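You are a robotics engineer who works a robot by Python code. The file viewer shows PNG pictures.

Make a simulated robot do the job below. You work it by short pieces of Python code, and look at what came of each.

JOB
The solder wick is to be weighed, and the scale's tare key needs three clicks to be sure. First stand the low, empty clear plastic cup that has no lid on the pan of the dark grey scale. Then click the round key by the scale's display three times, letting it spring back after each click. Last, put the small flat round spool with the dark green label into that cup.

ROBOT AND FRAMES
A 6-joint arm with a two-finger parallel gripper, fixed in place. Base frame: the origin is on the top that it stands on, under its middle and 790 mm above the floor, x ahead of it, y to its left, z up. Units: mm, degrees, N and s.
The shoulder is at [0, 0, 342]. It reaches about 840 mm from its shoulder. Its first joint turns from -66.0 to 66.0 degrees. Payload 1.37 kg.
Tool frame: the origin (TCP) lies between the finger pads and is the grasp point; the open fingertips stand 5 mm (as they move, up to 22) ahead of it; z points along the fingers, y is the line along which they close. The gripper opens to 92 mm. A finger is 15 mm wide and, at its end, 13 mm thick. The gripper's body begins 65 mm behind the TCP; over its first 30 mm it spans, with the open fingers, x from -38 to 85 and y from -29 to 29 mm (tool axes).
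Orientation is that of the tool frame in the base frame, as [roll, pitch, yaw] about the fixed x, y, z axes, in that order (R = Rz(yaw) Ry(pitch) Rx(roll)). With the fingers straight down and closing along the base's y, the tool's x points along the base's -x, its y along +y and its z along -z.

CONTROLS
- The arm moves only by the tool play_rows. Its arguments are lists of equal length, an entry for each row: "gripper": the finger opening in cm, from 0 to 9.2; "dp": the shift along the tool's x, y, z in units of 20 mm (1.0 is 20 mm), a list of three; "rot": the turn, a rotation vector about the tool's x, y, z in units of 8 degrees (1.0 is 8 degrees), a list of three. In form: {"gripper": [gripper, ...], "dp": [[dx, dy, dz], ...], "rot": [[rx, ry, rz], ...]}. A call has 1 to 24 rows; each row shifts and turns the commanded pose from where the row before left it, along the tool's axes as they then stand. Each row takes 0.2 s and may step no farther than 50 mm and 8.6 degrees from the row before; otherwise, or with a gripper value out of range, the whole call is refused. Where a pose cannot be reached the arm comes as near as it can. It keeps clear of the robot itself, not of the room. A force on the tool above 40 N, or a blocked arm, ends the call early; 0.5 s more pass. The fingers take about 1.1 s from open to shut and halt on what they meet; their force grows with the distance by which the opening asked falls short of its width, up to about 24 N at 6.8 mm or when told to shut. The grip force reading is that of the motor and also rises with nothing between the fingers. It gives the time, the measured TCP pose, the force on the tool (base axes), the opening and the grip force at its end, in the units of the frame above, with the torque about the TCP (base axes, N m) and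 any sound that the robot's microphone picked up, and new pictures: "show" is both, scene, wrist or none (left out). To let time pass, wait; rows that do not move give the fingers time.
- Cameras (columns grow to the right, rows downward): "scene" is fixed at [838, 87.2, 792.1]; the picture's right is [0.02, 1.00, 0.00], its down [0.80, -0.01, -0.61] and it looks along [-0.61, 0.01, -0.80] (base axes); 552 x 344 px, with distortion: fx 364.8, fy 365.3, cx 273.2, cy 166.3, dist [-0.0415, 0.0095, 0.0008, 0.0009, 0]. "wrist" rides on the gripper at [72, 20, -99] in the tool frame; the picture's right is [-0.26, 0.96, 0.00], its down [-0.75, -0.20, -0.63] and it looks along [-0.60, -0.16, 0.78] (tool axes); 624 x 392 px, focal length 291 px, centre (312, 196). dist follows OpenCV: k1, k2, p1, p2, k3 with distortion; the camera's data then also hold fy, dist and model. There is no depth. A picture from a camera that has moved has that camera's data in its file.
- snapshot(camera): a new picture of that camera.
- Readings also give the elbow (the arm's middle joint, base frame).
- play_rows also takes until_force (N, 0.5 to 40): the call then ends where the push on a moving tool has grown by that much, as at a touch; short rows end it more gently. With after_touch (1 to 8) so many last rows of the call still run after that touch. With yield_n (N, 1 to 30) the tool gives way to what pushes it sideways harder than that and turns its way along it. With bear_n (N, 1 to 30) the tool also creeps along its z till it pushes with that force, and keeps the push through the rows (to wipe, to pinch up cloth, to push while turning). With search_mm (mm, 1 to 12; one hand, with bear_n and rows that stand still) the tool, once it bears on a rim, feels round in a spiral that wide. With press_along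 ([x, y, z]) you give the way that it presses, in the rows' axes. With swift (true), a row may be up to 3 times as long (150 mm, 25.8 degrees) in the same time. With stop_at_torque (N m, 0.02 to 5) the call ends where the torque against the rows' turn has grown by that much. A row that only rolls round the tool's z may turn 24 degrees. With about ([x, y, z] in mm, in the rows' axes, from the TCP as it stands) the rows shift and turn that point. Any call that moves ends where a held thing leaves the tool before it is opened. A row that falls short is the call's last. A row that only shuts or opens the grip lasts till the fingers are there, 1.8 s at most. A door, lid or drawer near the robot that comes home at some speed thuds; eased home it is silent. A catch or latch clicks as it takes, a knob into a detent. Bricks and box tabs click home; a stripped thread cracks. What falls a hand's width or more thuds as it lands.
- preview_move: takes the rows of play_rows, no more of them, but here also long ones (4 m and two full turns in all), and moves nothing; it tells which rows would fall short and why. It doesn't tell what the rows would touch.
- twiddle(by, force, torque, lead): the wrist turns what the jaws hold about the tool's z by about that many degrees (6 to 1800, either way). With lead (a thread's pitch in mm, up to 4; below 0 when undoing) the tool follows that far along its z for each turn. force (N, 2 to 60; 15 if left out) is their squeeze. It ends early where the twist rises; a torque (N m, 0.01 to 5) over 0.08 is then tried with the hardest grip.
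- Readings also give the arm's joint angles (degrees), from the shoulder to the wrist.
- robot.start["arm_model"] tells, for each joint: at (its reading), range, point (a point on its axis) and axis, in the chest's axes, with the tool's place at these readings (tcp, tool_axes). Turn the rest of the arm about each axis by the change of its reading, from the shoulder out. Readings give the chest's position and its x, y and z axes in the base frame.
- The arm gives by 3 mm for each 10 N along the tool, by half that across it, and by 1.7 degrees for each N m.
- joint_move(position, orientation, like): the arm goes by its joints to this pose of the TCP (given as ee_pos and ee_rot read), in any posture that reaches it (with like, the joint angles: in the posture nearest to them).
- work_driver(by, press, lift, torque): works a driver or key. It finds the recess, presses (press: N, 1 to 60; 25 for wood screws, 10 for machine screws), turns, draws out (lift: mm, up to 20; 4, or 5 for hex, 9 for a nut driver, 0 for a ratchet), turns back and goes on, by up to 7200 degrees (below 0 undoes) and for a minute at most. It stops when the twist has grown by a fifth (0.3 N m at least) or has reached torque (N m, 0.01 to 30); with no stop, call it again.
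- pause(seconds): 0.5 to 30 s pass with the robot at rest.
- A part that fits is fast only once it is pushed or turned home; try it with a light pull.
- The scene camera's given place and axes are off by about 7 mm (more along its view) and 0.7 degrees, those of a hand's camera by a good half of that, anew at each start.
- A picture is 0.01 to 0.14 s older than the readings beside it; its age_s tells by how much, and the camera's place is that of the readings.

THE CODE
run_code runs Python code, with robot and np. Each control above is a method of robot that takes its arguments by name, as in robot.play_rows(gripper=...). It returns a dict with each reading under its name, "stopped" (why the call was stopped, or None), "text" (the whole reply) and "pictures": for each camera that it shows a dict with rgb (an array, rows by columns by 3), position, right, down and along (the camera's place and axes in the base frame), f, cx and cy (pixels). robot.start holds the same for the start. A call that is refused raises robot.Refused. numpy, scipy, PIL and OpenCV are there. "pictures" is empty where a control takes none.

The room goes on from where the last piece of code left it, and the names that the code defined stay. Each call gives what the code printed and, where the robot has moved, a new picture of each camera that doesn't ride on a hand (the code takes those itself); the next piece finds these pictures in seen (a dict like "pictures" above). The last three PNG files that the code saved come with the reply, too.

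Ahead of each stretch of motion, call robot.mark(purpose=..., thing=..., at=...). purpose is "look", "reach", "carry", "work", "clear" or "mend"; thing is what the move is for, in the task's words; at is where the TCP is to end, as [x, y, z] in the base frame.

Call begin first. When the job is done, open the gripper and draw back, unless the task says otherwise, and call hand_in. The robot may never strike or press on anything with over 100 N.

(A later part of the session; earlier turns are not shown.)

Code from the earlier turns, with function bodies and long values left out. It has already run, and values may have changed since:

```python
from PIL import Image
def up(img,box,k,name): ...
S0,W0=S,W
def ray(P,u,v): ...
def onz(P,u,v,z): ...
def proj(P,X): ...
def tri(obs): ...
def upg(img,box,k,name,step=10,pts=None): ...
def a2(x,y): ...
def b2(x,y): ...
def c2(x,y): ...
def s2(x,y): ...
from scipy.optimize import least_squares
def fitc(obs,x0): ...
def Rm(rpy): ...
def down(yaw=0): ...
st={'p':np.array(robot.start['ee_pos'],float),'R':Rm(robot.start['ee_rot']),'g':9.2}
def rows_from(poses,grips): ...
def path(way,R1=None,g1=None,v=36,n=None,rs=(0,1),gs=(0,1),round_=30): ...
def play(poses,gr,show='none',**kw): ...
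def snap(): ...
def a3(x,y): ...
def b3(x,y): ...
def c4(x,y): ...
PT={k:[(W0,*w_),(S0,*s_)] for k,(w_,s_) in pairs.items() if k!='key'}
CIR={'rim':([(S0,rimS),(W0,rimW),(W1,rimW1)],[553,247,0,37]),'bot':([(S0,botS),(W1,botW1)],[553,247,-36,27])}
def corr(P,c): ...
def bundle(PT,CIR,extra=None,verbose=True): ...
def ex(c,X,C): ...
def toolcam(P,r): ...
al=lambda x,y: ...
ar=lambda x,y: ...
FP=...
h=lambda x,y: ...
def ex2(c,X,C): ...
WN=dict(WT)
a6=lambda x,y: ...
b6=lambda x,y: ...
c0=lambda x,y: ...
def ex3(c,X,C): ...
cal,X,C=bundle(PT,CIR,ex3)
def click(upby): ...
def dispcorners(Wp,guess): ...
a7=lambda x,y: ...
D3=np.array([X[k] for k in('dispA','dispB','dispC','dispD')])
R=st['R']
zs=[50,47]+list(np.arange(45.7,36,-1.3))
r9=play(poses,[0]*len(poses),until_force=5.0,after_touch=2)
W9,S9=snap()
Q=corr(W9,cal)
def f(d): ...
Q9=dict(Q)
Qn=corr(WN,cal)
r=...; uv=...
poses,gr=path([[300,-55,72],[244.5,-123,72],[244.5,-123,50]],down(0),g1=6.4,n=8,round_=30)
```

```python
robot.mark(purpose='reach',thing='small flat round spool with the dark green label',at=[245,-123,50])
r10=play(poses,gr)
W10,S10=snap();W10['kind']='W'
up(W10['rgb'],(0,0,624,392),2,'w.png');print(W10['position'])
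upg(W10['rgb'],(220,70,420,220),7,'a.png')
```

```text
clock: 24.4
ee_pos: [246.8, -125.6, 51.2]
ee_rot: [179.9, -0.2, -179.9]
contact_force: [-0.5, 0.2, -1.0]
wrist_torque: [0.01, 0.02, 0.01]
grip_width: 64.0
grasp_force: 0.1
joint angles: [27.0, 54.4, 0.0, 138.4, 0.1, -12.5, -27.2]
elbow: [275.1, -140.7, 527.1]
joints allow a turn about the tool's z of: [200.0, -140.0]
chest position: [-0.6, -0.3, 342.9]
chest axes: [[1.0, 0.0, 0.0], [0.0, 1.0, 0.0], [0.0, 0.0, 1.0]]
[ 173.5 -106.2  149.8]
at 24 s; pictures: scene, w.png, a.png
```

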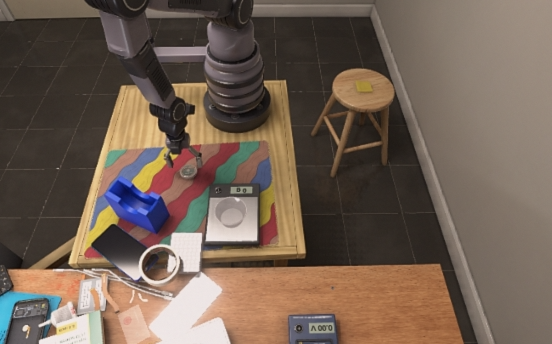

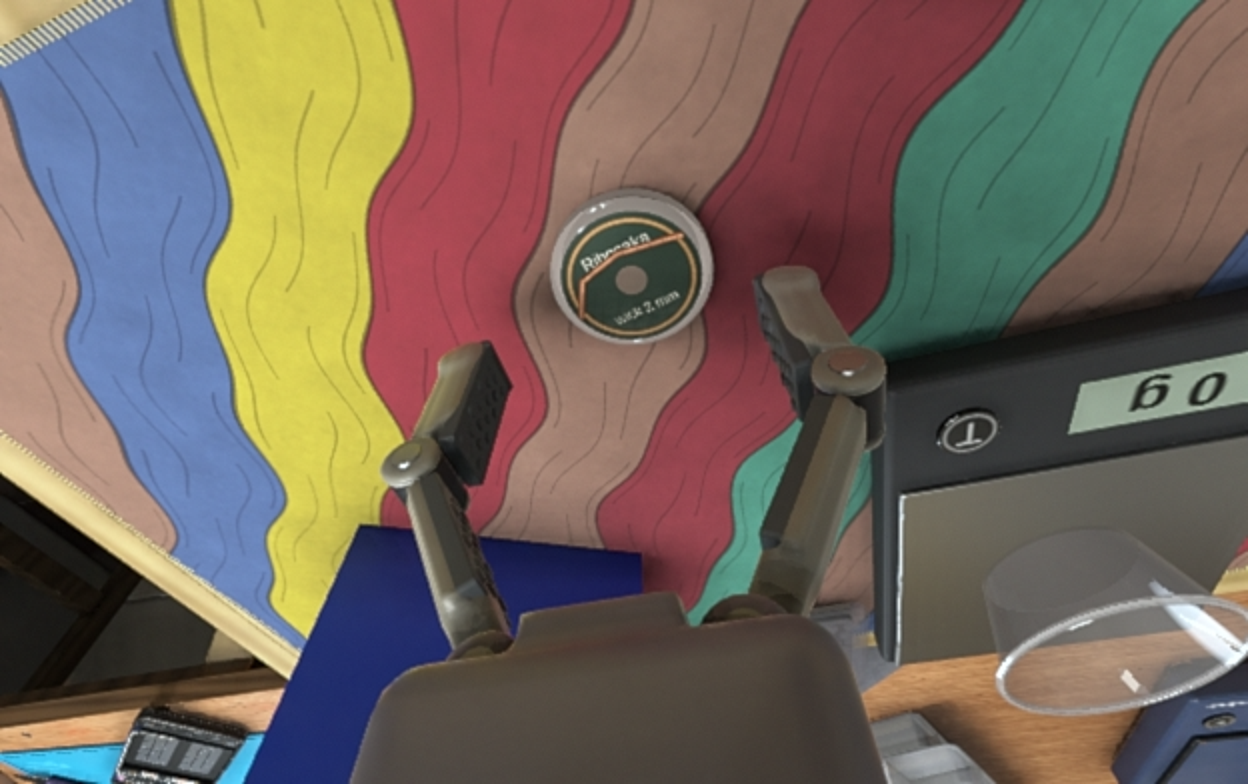

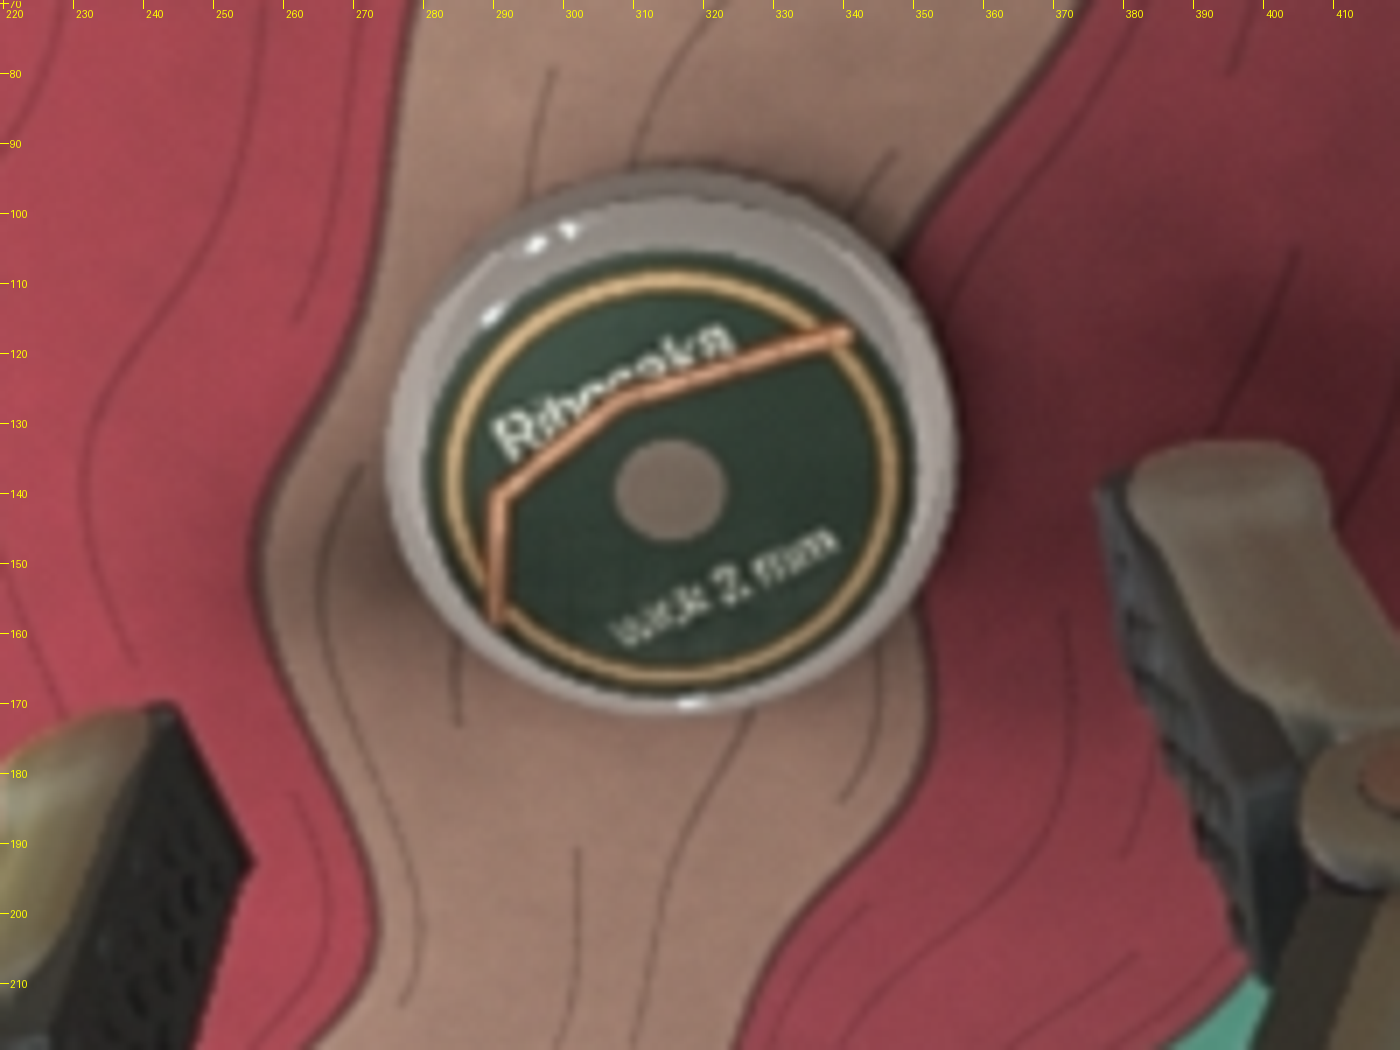

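```python
a10=lambda x,y:(220+x/7-.5,70+y/7-.5)
PT['spool'].append((W10,*a10(670,490)))
PT['mat1'].append((W10,*a10(459,728)))
PT['key'].append((W10,*h(968.5,432)))
PT['panA'].append((W10,*h(902,494)))
PT['dispA'].append((W10,*h(1081,383)));PT['dispD'].append((W10,*h(1068,434)))
CIR['ring'][0].append((W10,[a10(*p) for p in [(670,280),(550,315),(475,390),(453,475),(475,565),(560,645),(670,676),(790,640),(865,560),(890,470),(865,380),(770,303)]]))
cal,X,C=bundle(PT,CIR,ex3)
Q=corr(W10,cal);sp=X['spool']
print('seam',[[round(float(np.linalg.norm(onz(Q,*a10(*p),z)[:2]-sp[:2])),1) for p in [(385,460),(958,450),(680,197),(670,716),(680,168)]] for z in (sp[2],sp[2]-2,sp[2]-4,sp[2]-6,sp[2]-8)])
o,r=ray(corr(WN,cal),*a10(175,702));print('tip at 64',(o+r*(7.2-o[0])/r[0]).round(1))
rim9=[(340+x/8-.5,180+y/8-.5) for x,y in [(170,508),(300,428),(450,380),(620,362),(780,380),(920,445),(995,530),(1015,620),(985,720),(900,825),(780,895),(600,952),(450,968)]]
rim10=[h(*p) for p in [(1000,680),(1030,645),(1100,612),(1180,599),(1230,604),(1200,682),(1140,706),(1070,712),(1020,703)]]
print(fitc([(Q9,rim9),(Q,rim10)],[400,3,56,37]))
```

```text
cal [ 0.61 -0.88  5.88  0.15  0.48 -0.15  0.51  0.09 -4.36 -0.02 -0.38  0.25] [3.27 3.35 1.72 0.22 0.2  0.14 0.56 0.57 1.48 0.04 0.05 0.04] rms 0.6
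panA [339.8 -55.1  20.5] [1.  0.6 1.3]
panB [340.3  64.1  20.7] [1.  0.6 1.3]
panC [459.3  63.5  20.7] [1.2 0.9 1.3]
panD [460.  -55.8  20.8] [1.1 0.7 1.3]
dispA [306.6  -5.2  18.6] [1.  0.6 1.3]
dispB [307.1  50.   18.6] [1.  0.6 1.3]
dispC [327.3  50.   18.6] [1.  0.6 1.3]
dispD [327.1  -5.1  18.7] [1.  0.6 1.3]
spot [552.4 234.3 -32.8] [1.  0.6 1.4]
vkey [643.9 149.6  -4.7] [1.1 0.7 1.3]
vA [634.2 170.6  -5.6] [1.2 0.8 1.4]
vB [633.9 222.8  -5.6] [1.2 0.7 1.4]
vC [654.3 222.4  -5.6] [1.2 0.7 1.4]
vD [654.7 170.3  -5.6] [1.2 0.8 1.4]
key [316.6 -35.6  19.9] [1.  0.6 1.3]
spool [ 245.  -124.1    6.8] [1.  0.6 1.3]
mat1 [ 268.2 -150.4   -3.3] [1.  0.7 1.4]
rim [550.7 249.5   2.3  36.9] [1.  0.6 1.5 0.2]
bot [550.7 249.6 -32.5  26.4] [1.1 0.6 1.9 0.3]
ring [ 245.  -124.     6.8   17.2] [1.  0.6 1.3 0.1]
seam [[22.6, 22.9, 23.8, 21.2, 25.9], [22.8, 23.1, 23.0, 22.6, 25.2], [23.0, 23.4, 22.3, 23.9, 24.5], [23.3, 23.6, 21.6, 25.2, 23.8], [23.6, 23.9, 20.9, 26.6, 23.1]]
tip at 64 [  7.2 -32.   16.1]
(array([397. ,   1.8,  58. ,  36.8]), array([-0.7, -0.3, -0.2, -0.2, -0.1, -0.4, -0.5, -0.4, -0.3,  0.5,  0.1,
       -0.4, -0.7,  0.4,  0.1,  1.1,  0.7,  0.4, -0.5,  2.4, -0.3, -0.7]))
at 24 s; pictures: none, as the robot has not moved
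```

```python
robot.mark(purpose='reach',thing='small flat round spool with the dark green label',at=[244.5,-124,22.5])
poses,gr=path([st['p']+[-1.3,2.4,-28.3]],n=4)
poses+=[poses[-1]];gr+=[4.0]
r11=play(poses,gr)
W11,S11=snap();W11['kind']='W'
upg(W11['rgb'],(200,90,430,260),6,'a.png');print(W11['position'])
```

```text
clock: 27.1
ee_pos: [241.3, -122.7, 24.2]
ee_rot: [179.9, -0.1, -179.9]
contact_force: [1.0, -0.1, 0.3]
wrist_torque: [0.02, -0.01, 0.0]
grip_width: 43.4
grasp_force: 6.6
joint angles: [26.7, 59.9, 0.0, 137.1, 0.1, -16.8, -26.9]
elbow: [290.9, -147.3, 494.1]
joints allow a turn about the tool's z of: [200.0, -140.0]
chest position: [-0.6, -0.3, 342.9]
chest axes: [[1.0, 0.0, 0.0], [0.0, 1.0, 0.0], [0.0, 0.0, 1.0]]
[ 171.1 -102.3  121.5]
at 27 s; pictures: scene, a.png
```

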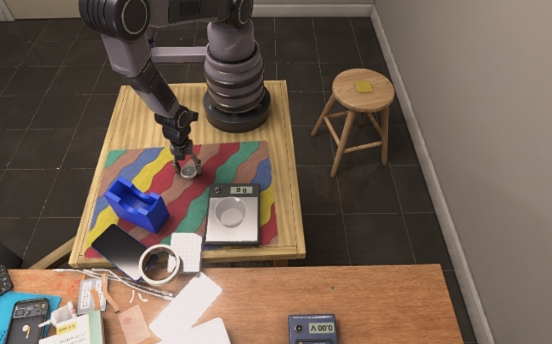

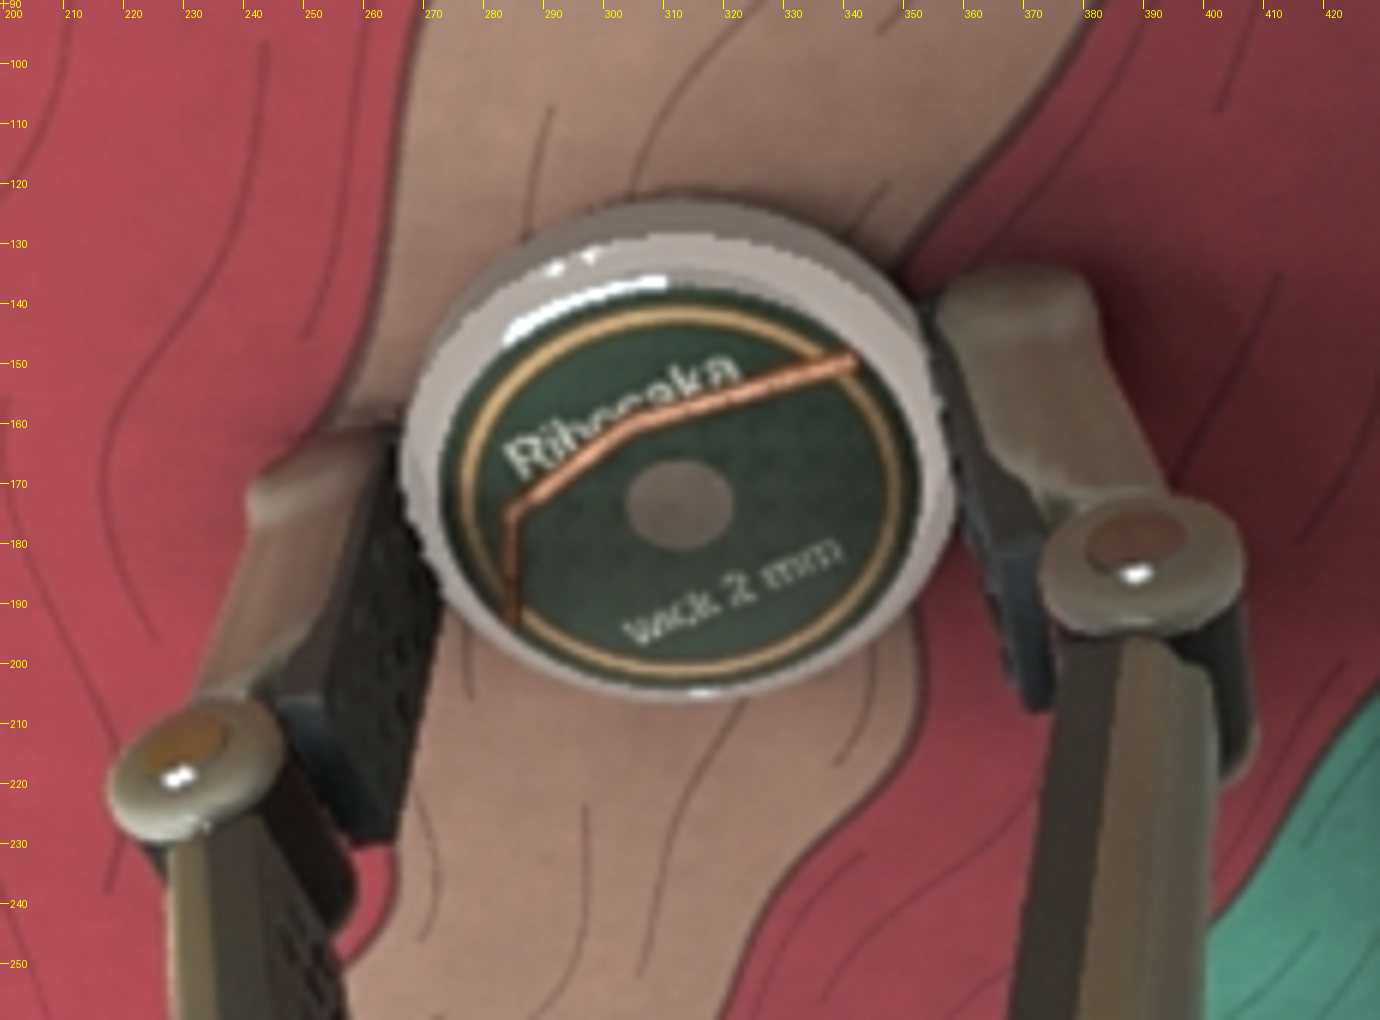

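```python
o,r=ray(Qn:=corr(WN,cal),200+680/6-.5,90+505/6-.5)
ring=[(200+x/6-.5,90+y/6-.5) for x,y in [(680,316),(560,345),(490,410),(467,495),(490,570),(570,643),(680,670),(790,643),(870,570),(897,490),(870,410),(790,342)]]
print('spool in tool',fitc([(Qn,ring)],[0,0,13,17]) if False else [ (z,onz(Qn,200+680/6-.5,90+505/6-.5,z).round(1),np.mean([np.linalg.norm(onz(Qn,u,v,z)-onz(Qn,200+680/6-.5,90+505/6-.5,z)) for u,v in ring]).round(2)) for z in (11,13,15)])
poses,gr=path([st['p']+[0,0,88],[398,3,110],[398,3,92]],n=13,round_=55)
print(np.array([p for p,_ in poses]).round(0))
pv=robot.preview_move(**rows_from(poses,gr))['text'];print(pv)
if 'every row' in pv:
    robot.mark(purpose='carry',thing='small flat round spool with the dark green label',at=[398,3,92])
    r12=play(poses,gr)
    W12,S12=snap();W12['kind']='W'
    upg(W12['rgb'],(190,60,450,260),6,'a.png');print(W12['position'])
    upg(S12['rgb'],(190,165,280,250),12,'b.png')
```

```text
spool in tool [(11, array([-0.6,  0.4, 11. ]), np.float64(16.72)), (13, array([-1.9,  0.1, 13. ]), np.float64(17.01)), (15, array([-3.2, -0.3, 15. ]), np.float64(17.31))]
[[ 243. -121.   26.]
 [ 243. -121.   39.]
 [ 243. -121.   62.]
 [ 247. -117.   89.]
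 [ 265. -103.  106.]
 [ 287.  -86.  110.]
 [ 309.  -68.  110.]
 [ 332.  -50.  110.]
 [ 354.  -32.  110.]
 [ 376.  -14.  109.]
 [ 393.   -1.  106.]
 [ 398.    3.   96.]
 [ 398.    3.   92.]]
every row is in reach
clock: 30.1
ee_pos: [398.2, 0.2, 92.0]
ee_rot: [-180.0, -0.1, 180.0]
contact_force: [-0.5, 0.0, -0.2]
wrist_torque: [-0.03, 0.02, 0.02]
grip_width: 43.4
grasp_force: 7.3
joint angles: [-0.1, 50.0, 0.0, 114.5, 0.0, 15.7, 0.1]
elbow: [294.1, 4.7, 550.4]
joints allow a turn about the tool's z of: [170.0, -170.0]
chest position: [-0.6, -0.3, 342.9]
chest axes: [[1.0, 0.0, 0.0], [0.0, 1.0, 0.0], [0.0, 0.0, 1.0]]
[327.   21.2 192.2]
at 30 s; pictures: scene, a.png, b.png
```

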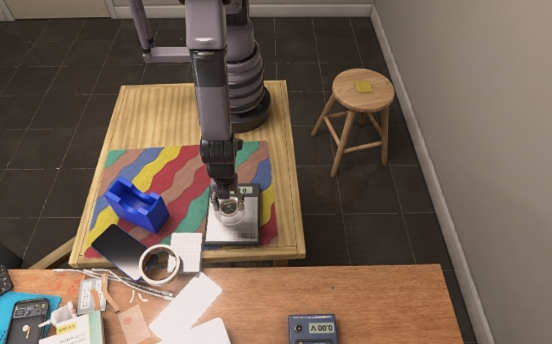

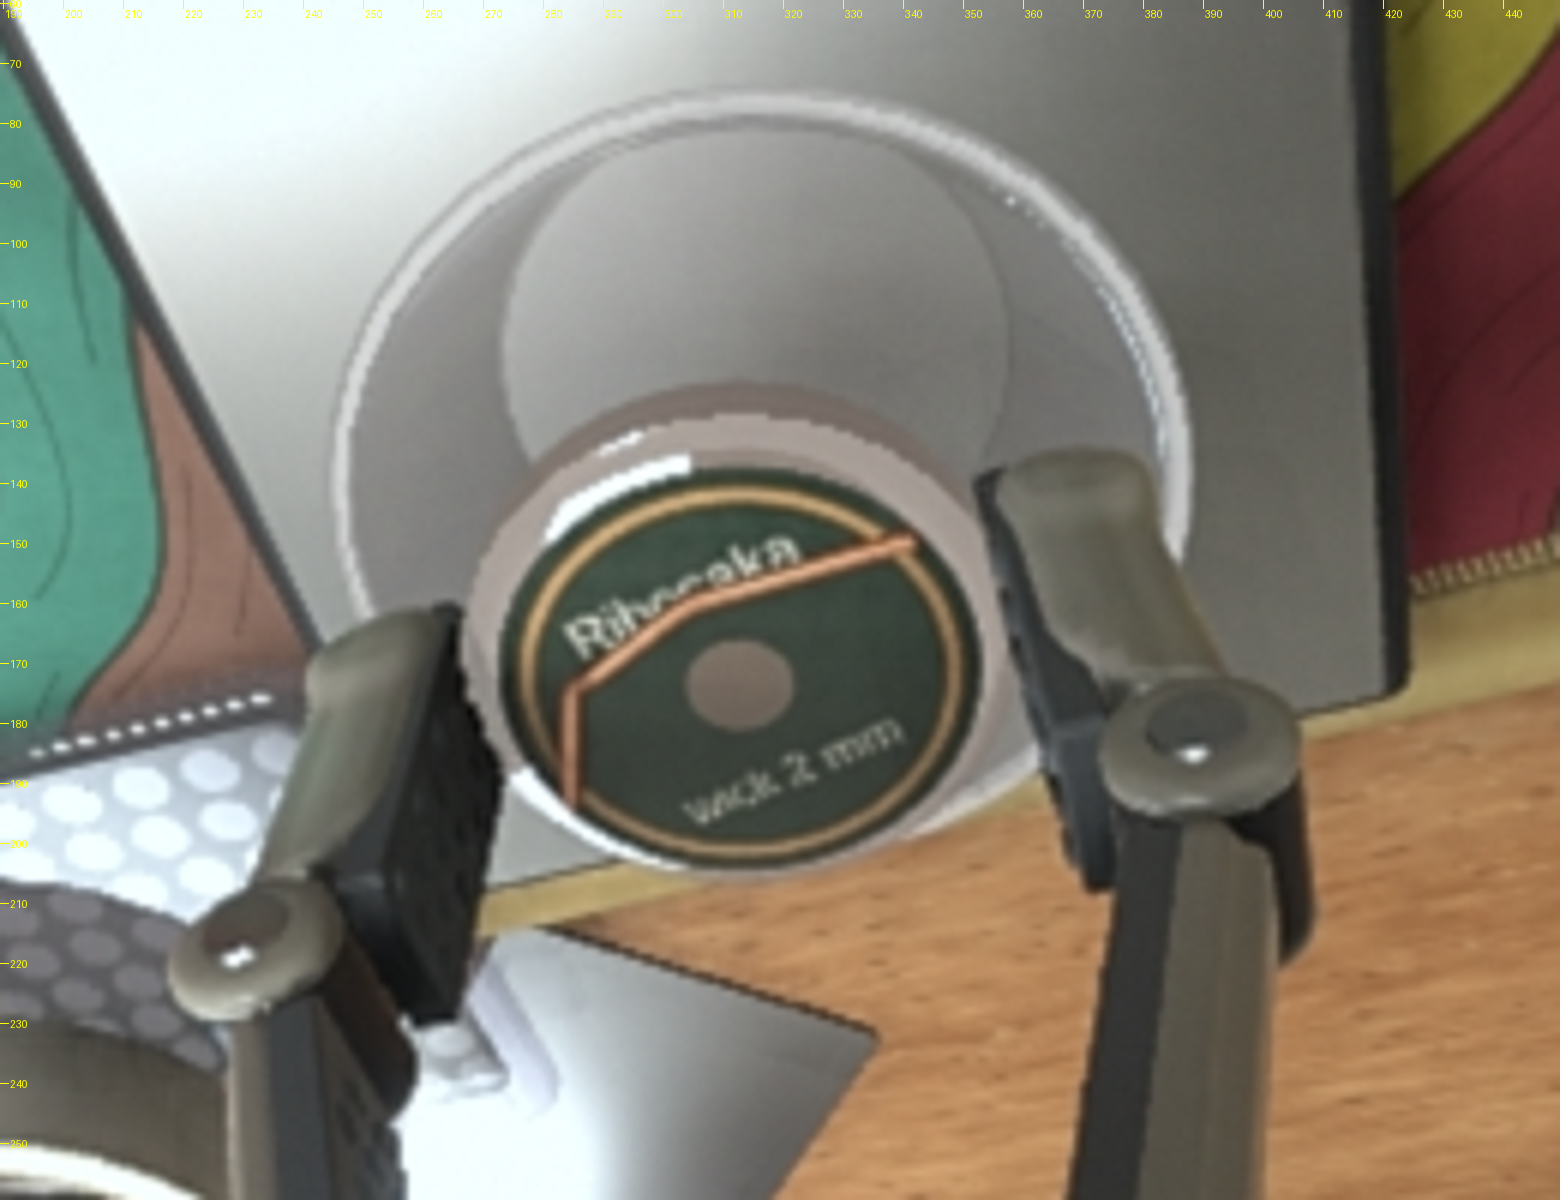

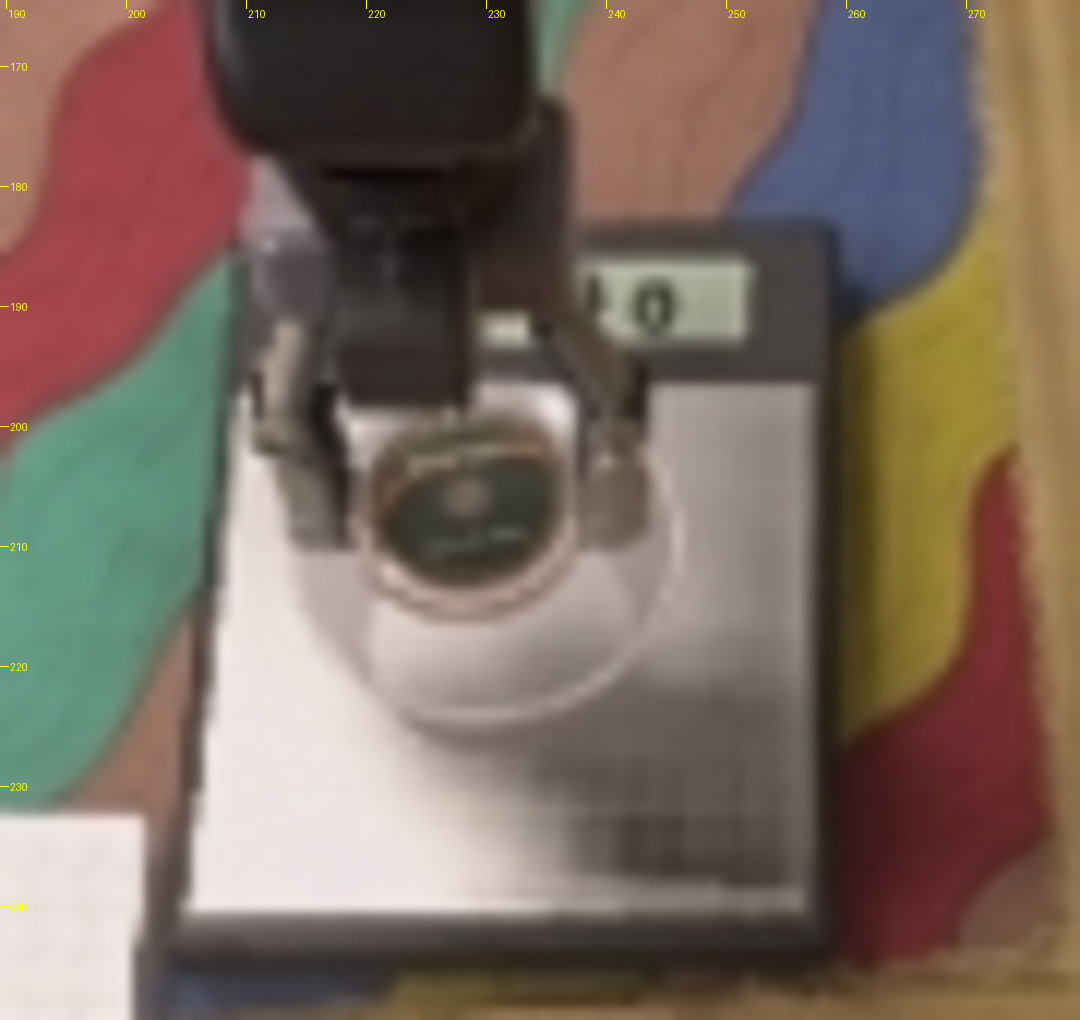

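```python
a12=lambda x,y:(190+x/6-.5,60+y/6-.5)
rim12=[a12(*p) for p in [(765,103),(620,128),(490,200),(390,315),(342,460),(350,570),(900,125),(1030,190),(1130,300),(1178,440),(1176,530),(1000,790),(950,818)]]
bot12=[a12(*p) for p in [(502,350),(520,265),(575,190),(515,430),(1010,340),(990,250),(940,185),(1000,420)]]
def f(p):
    return [np.linalg.norm(onz(Qn,u,v,p[2])[:2]-p[:2])-36.9 for u,v in rim12]+[np.linalg.norm(onz(Qn,u,v,p[2]+34.7)[:2]-p[:2])-26.4 for u,v in bot12]
r=least_squares(f,[0,0,36]);print('rim in tool',r.x.round(1),r.fun.round(1))
for nm,p in dict(Ltip=(455,603),Lout=(312,655),Rtip=(975,478),Rout=(1145,460)).items():
    o,d=ray(Qn,*a12(*p));print(nm,(o+d*(7.0-o[0])/d[0]).round(1))
```

```text
rim in tool [-1.   2.2 33.6] [ 0.4  0.2 -0.1 -0.3 -0.1  0.   0.3  0.2  0.  -0.1 -0.2  0.   0.2  0.1
 -0.  -0.5  0.2 -0.2  0.  -0.2 -0. ]
Ltip [  7.  -21.9  21. ]
Lout [  7.  -34.1  18.2]
Rtip [ 7.  21.6 20.6]
Rout [ 7.  34.2 17. ]
at 30 s; pictures: none, as the robot has not moved
```

```python
robot.mark(purpose='carry',thing='small flat round spool with the dark green label',at=[397.5,3,80.5])
poses,gr=path([st['p']+[-0.8,2.0,-11.5]],n=4)
poses+=[poses[-1]]*2;gr+=[4.0,5.0]
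r13=play(poses,gr)
W13,S13=snap()
upg(W13['rgb'],(190,60,450,260),6,'a.png')
upg(S13['rgb'],(190,165,280,250),12,'b.png')
```

```text
clock: 31.6
ee_pos: [397.6, 2.9, 80.4]
ee_rot: [-180.0, -0.1, -179.9]
contact_force: [0.2, 0.5, -0.7]
mean force: [-0.32, -0.11, 0.39]
wrist_torque: [-0.03, -0.03, 0.01]
grip_width: 49.6
grasp_force: 0.1
joint angles: [-0.4, 51.6, 0.0, 114.3, 0.2, 14.3, 0.2]
elbow: [300.6, 0.5, 539.6]
joints allow a turn about the tool's z of: [170.0, -170.0]
chest position: [-0.6, -0.3, 342.9]
chest axes: [[1.0, 0.0, 0.0], [0.0, 1.0, 0.0], [0.0, 0.0, 1.0]]
at 32 s; pictures: scene, a.png, b.png
```

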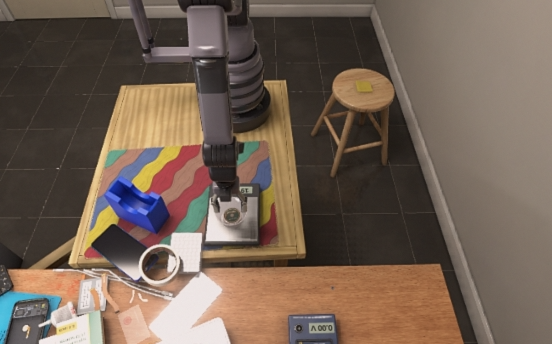

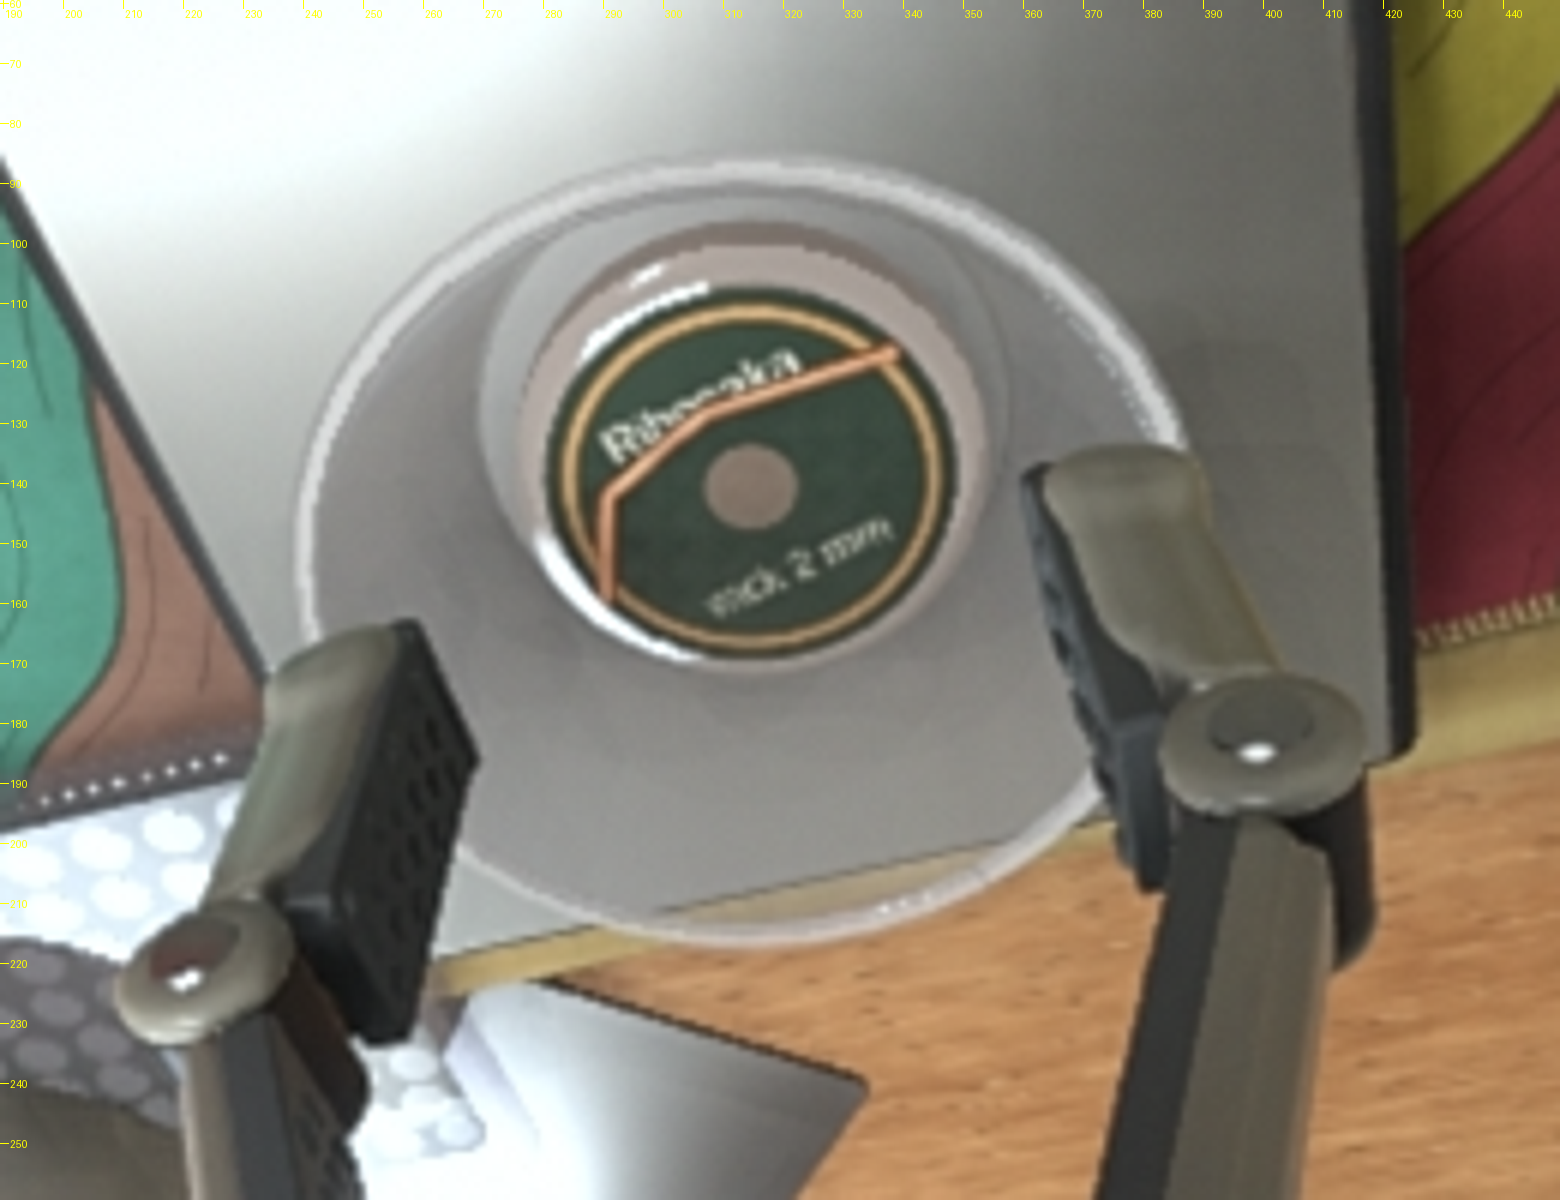

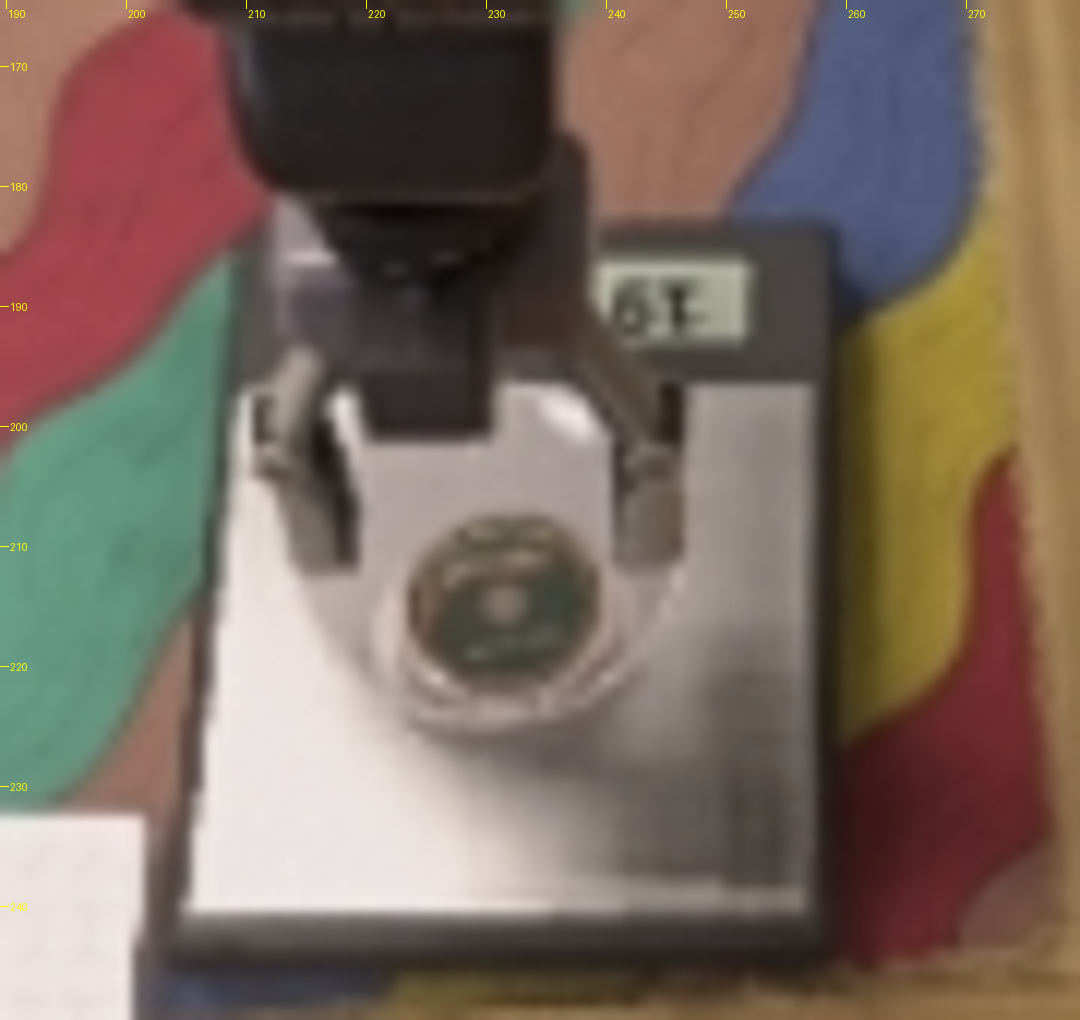

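```python
robot.mark(purpose='clear',thing='small flat round spool with the dark green label',at=[350,5,210])
poses,gr=path([st['p']+[0,0,55],[350,5,210]],n=7,round_=40)
gr=[5.0]+[9.2]*(len(poses)-1)
r14=play(poses,gr)
W14,S14=snap()
up(W14['rgb'],(0,0,624,392),2,'w.png')
up(S14['rgb'],(0,0,552,344),3,'s.png')
d=np.abs(S14['rgb'].astype(int)-S0['rgb'].astype(int)).max(2).clip(0,85).astype(np.uint8)*3
Image.fromarray(d).resize((1104,688)).save('d.png')
```

```text
clock: 33.4
ee_pos: [352.8, 1.3, 212.6]
ee_rot: [-180.0, -0.1, 180.0]
contact_force: [0.5, 0.6, 0.1]
wrist_torque: [-0.02, 0.04, -0.01]
grip_width: 92.2
grasp_force: 0.1
joint angles: [-0.2, 28.4, 0.0, 124.6, 0.1, 27.2, 0.1]
elbow: [196.0, 2.2, 643.1]
joints allow a turn about the tool's z of: [170.0, -170.0]
chest position: [-0.6, -0.3, 342.9]
chest axes: [[1.0, 0.0, 0.0], [0.0, 1.0, 0.0], [0.0, 0.0, 1.0]]
at 33 s; pictures: scene, w.png, s.png, d.png
```

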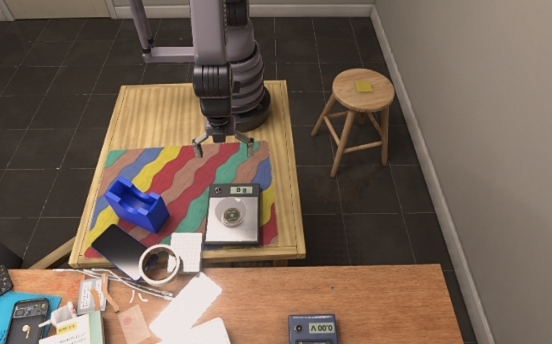

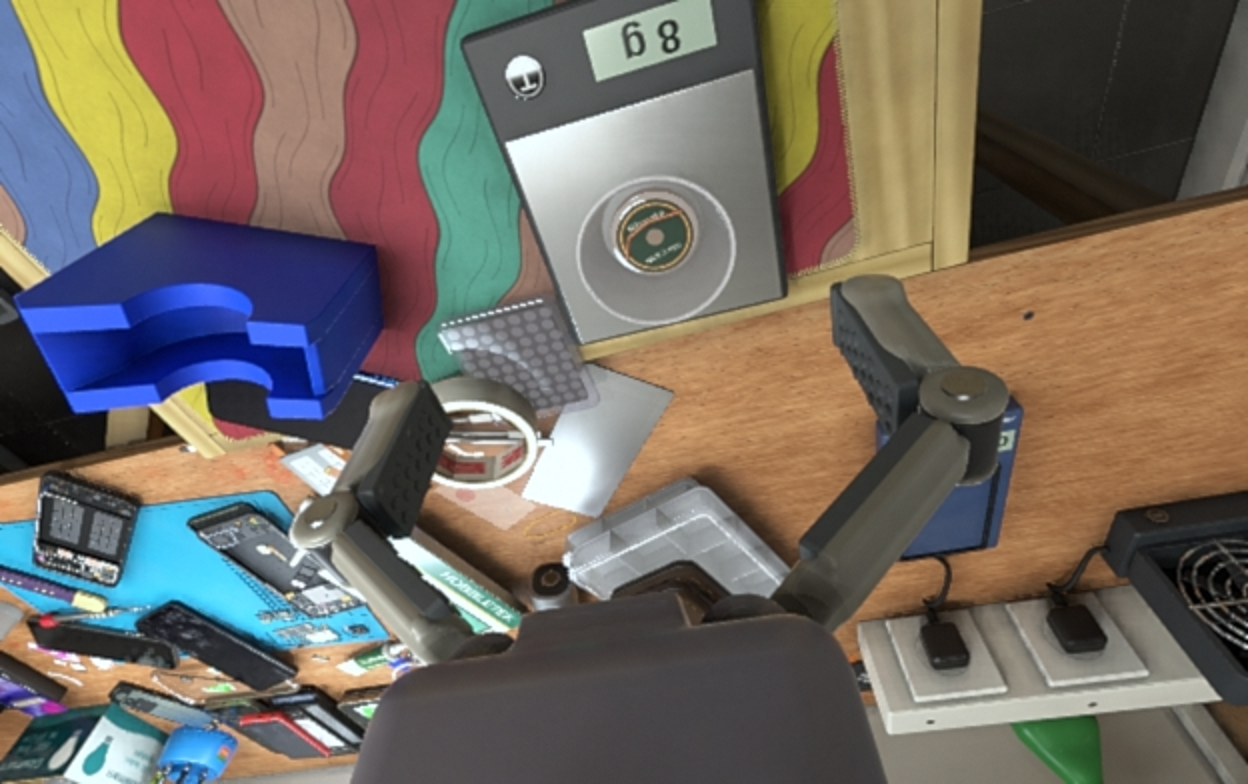

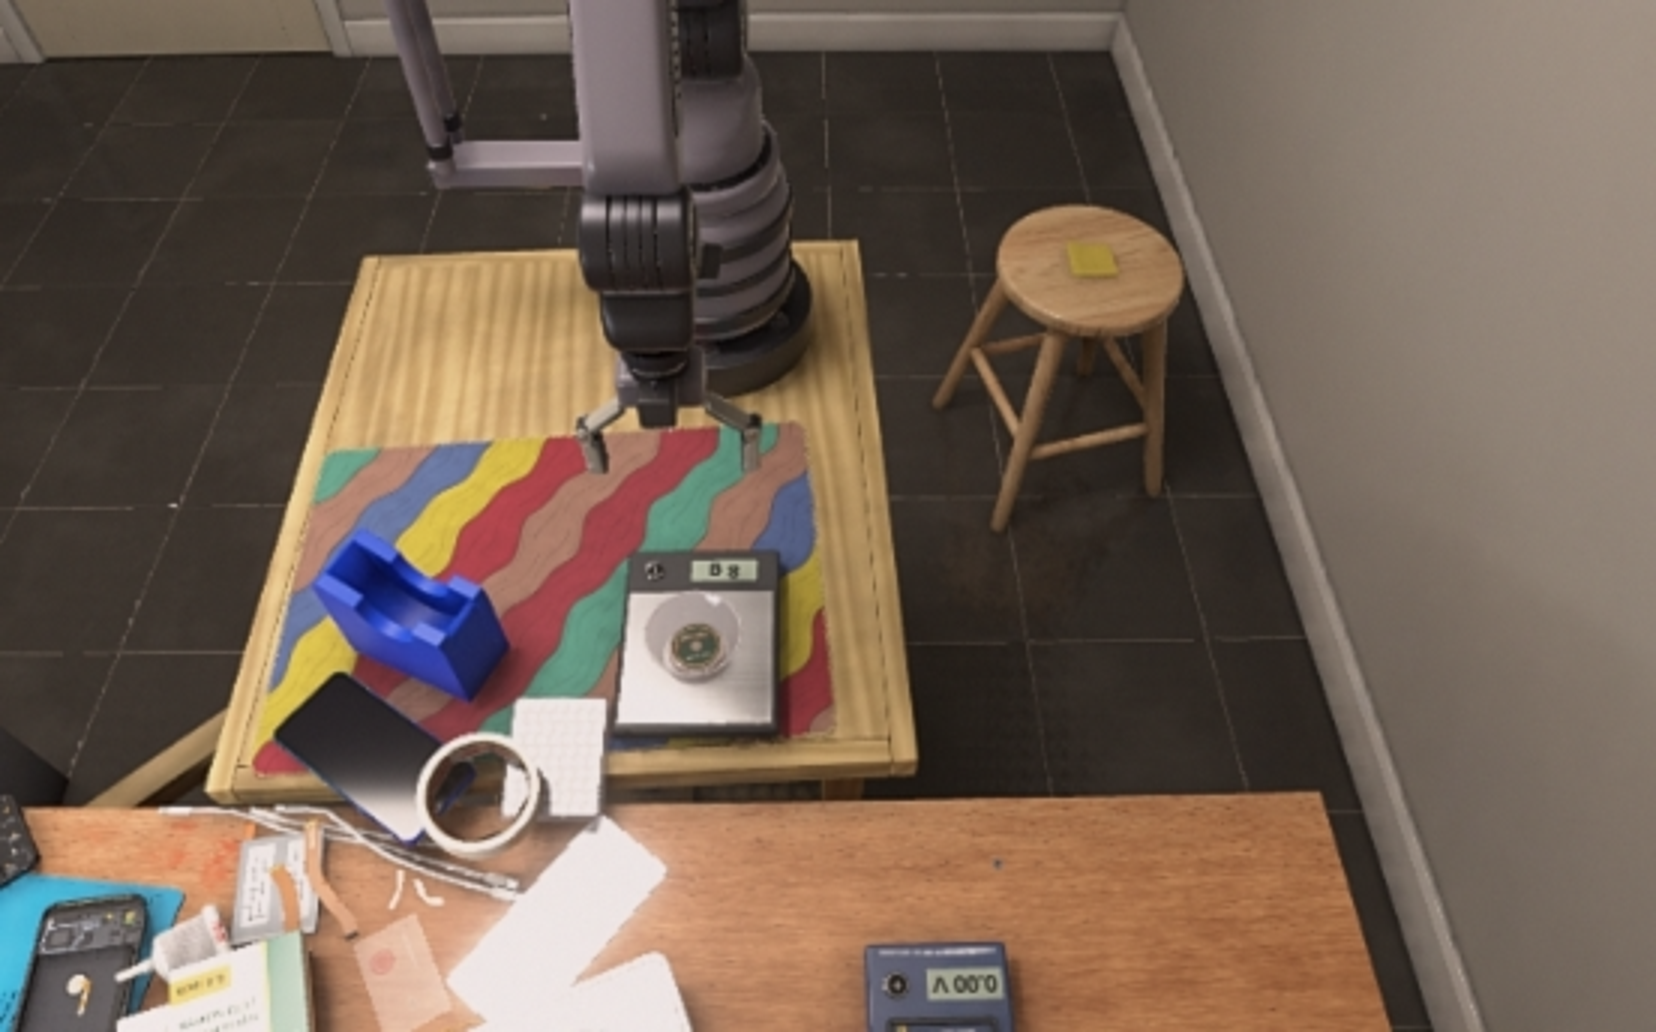

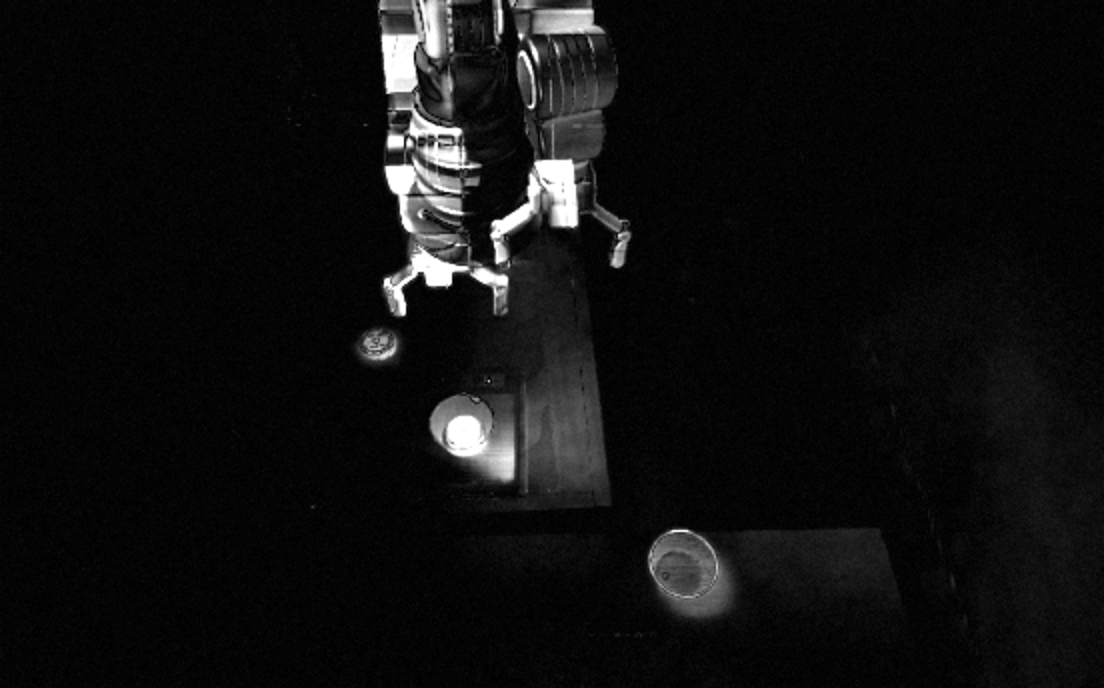

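Request:
hand_in()

```text
Handed in.
```

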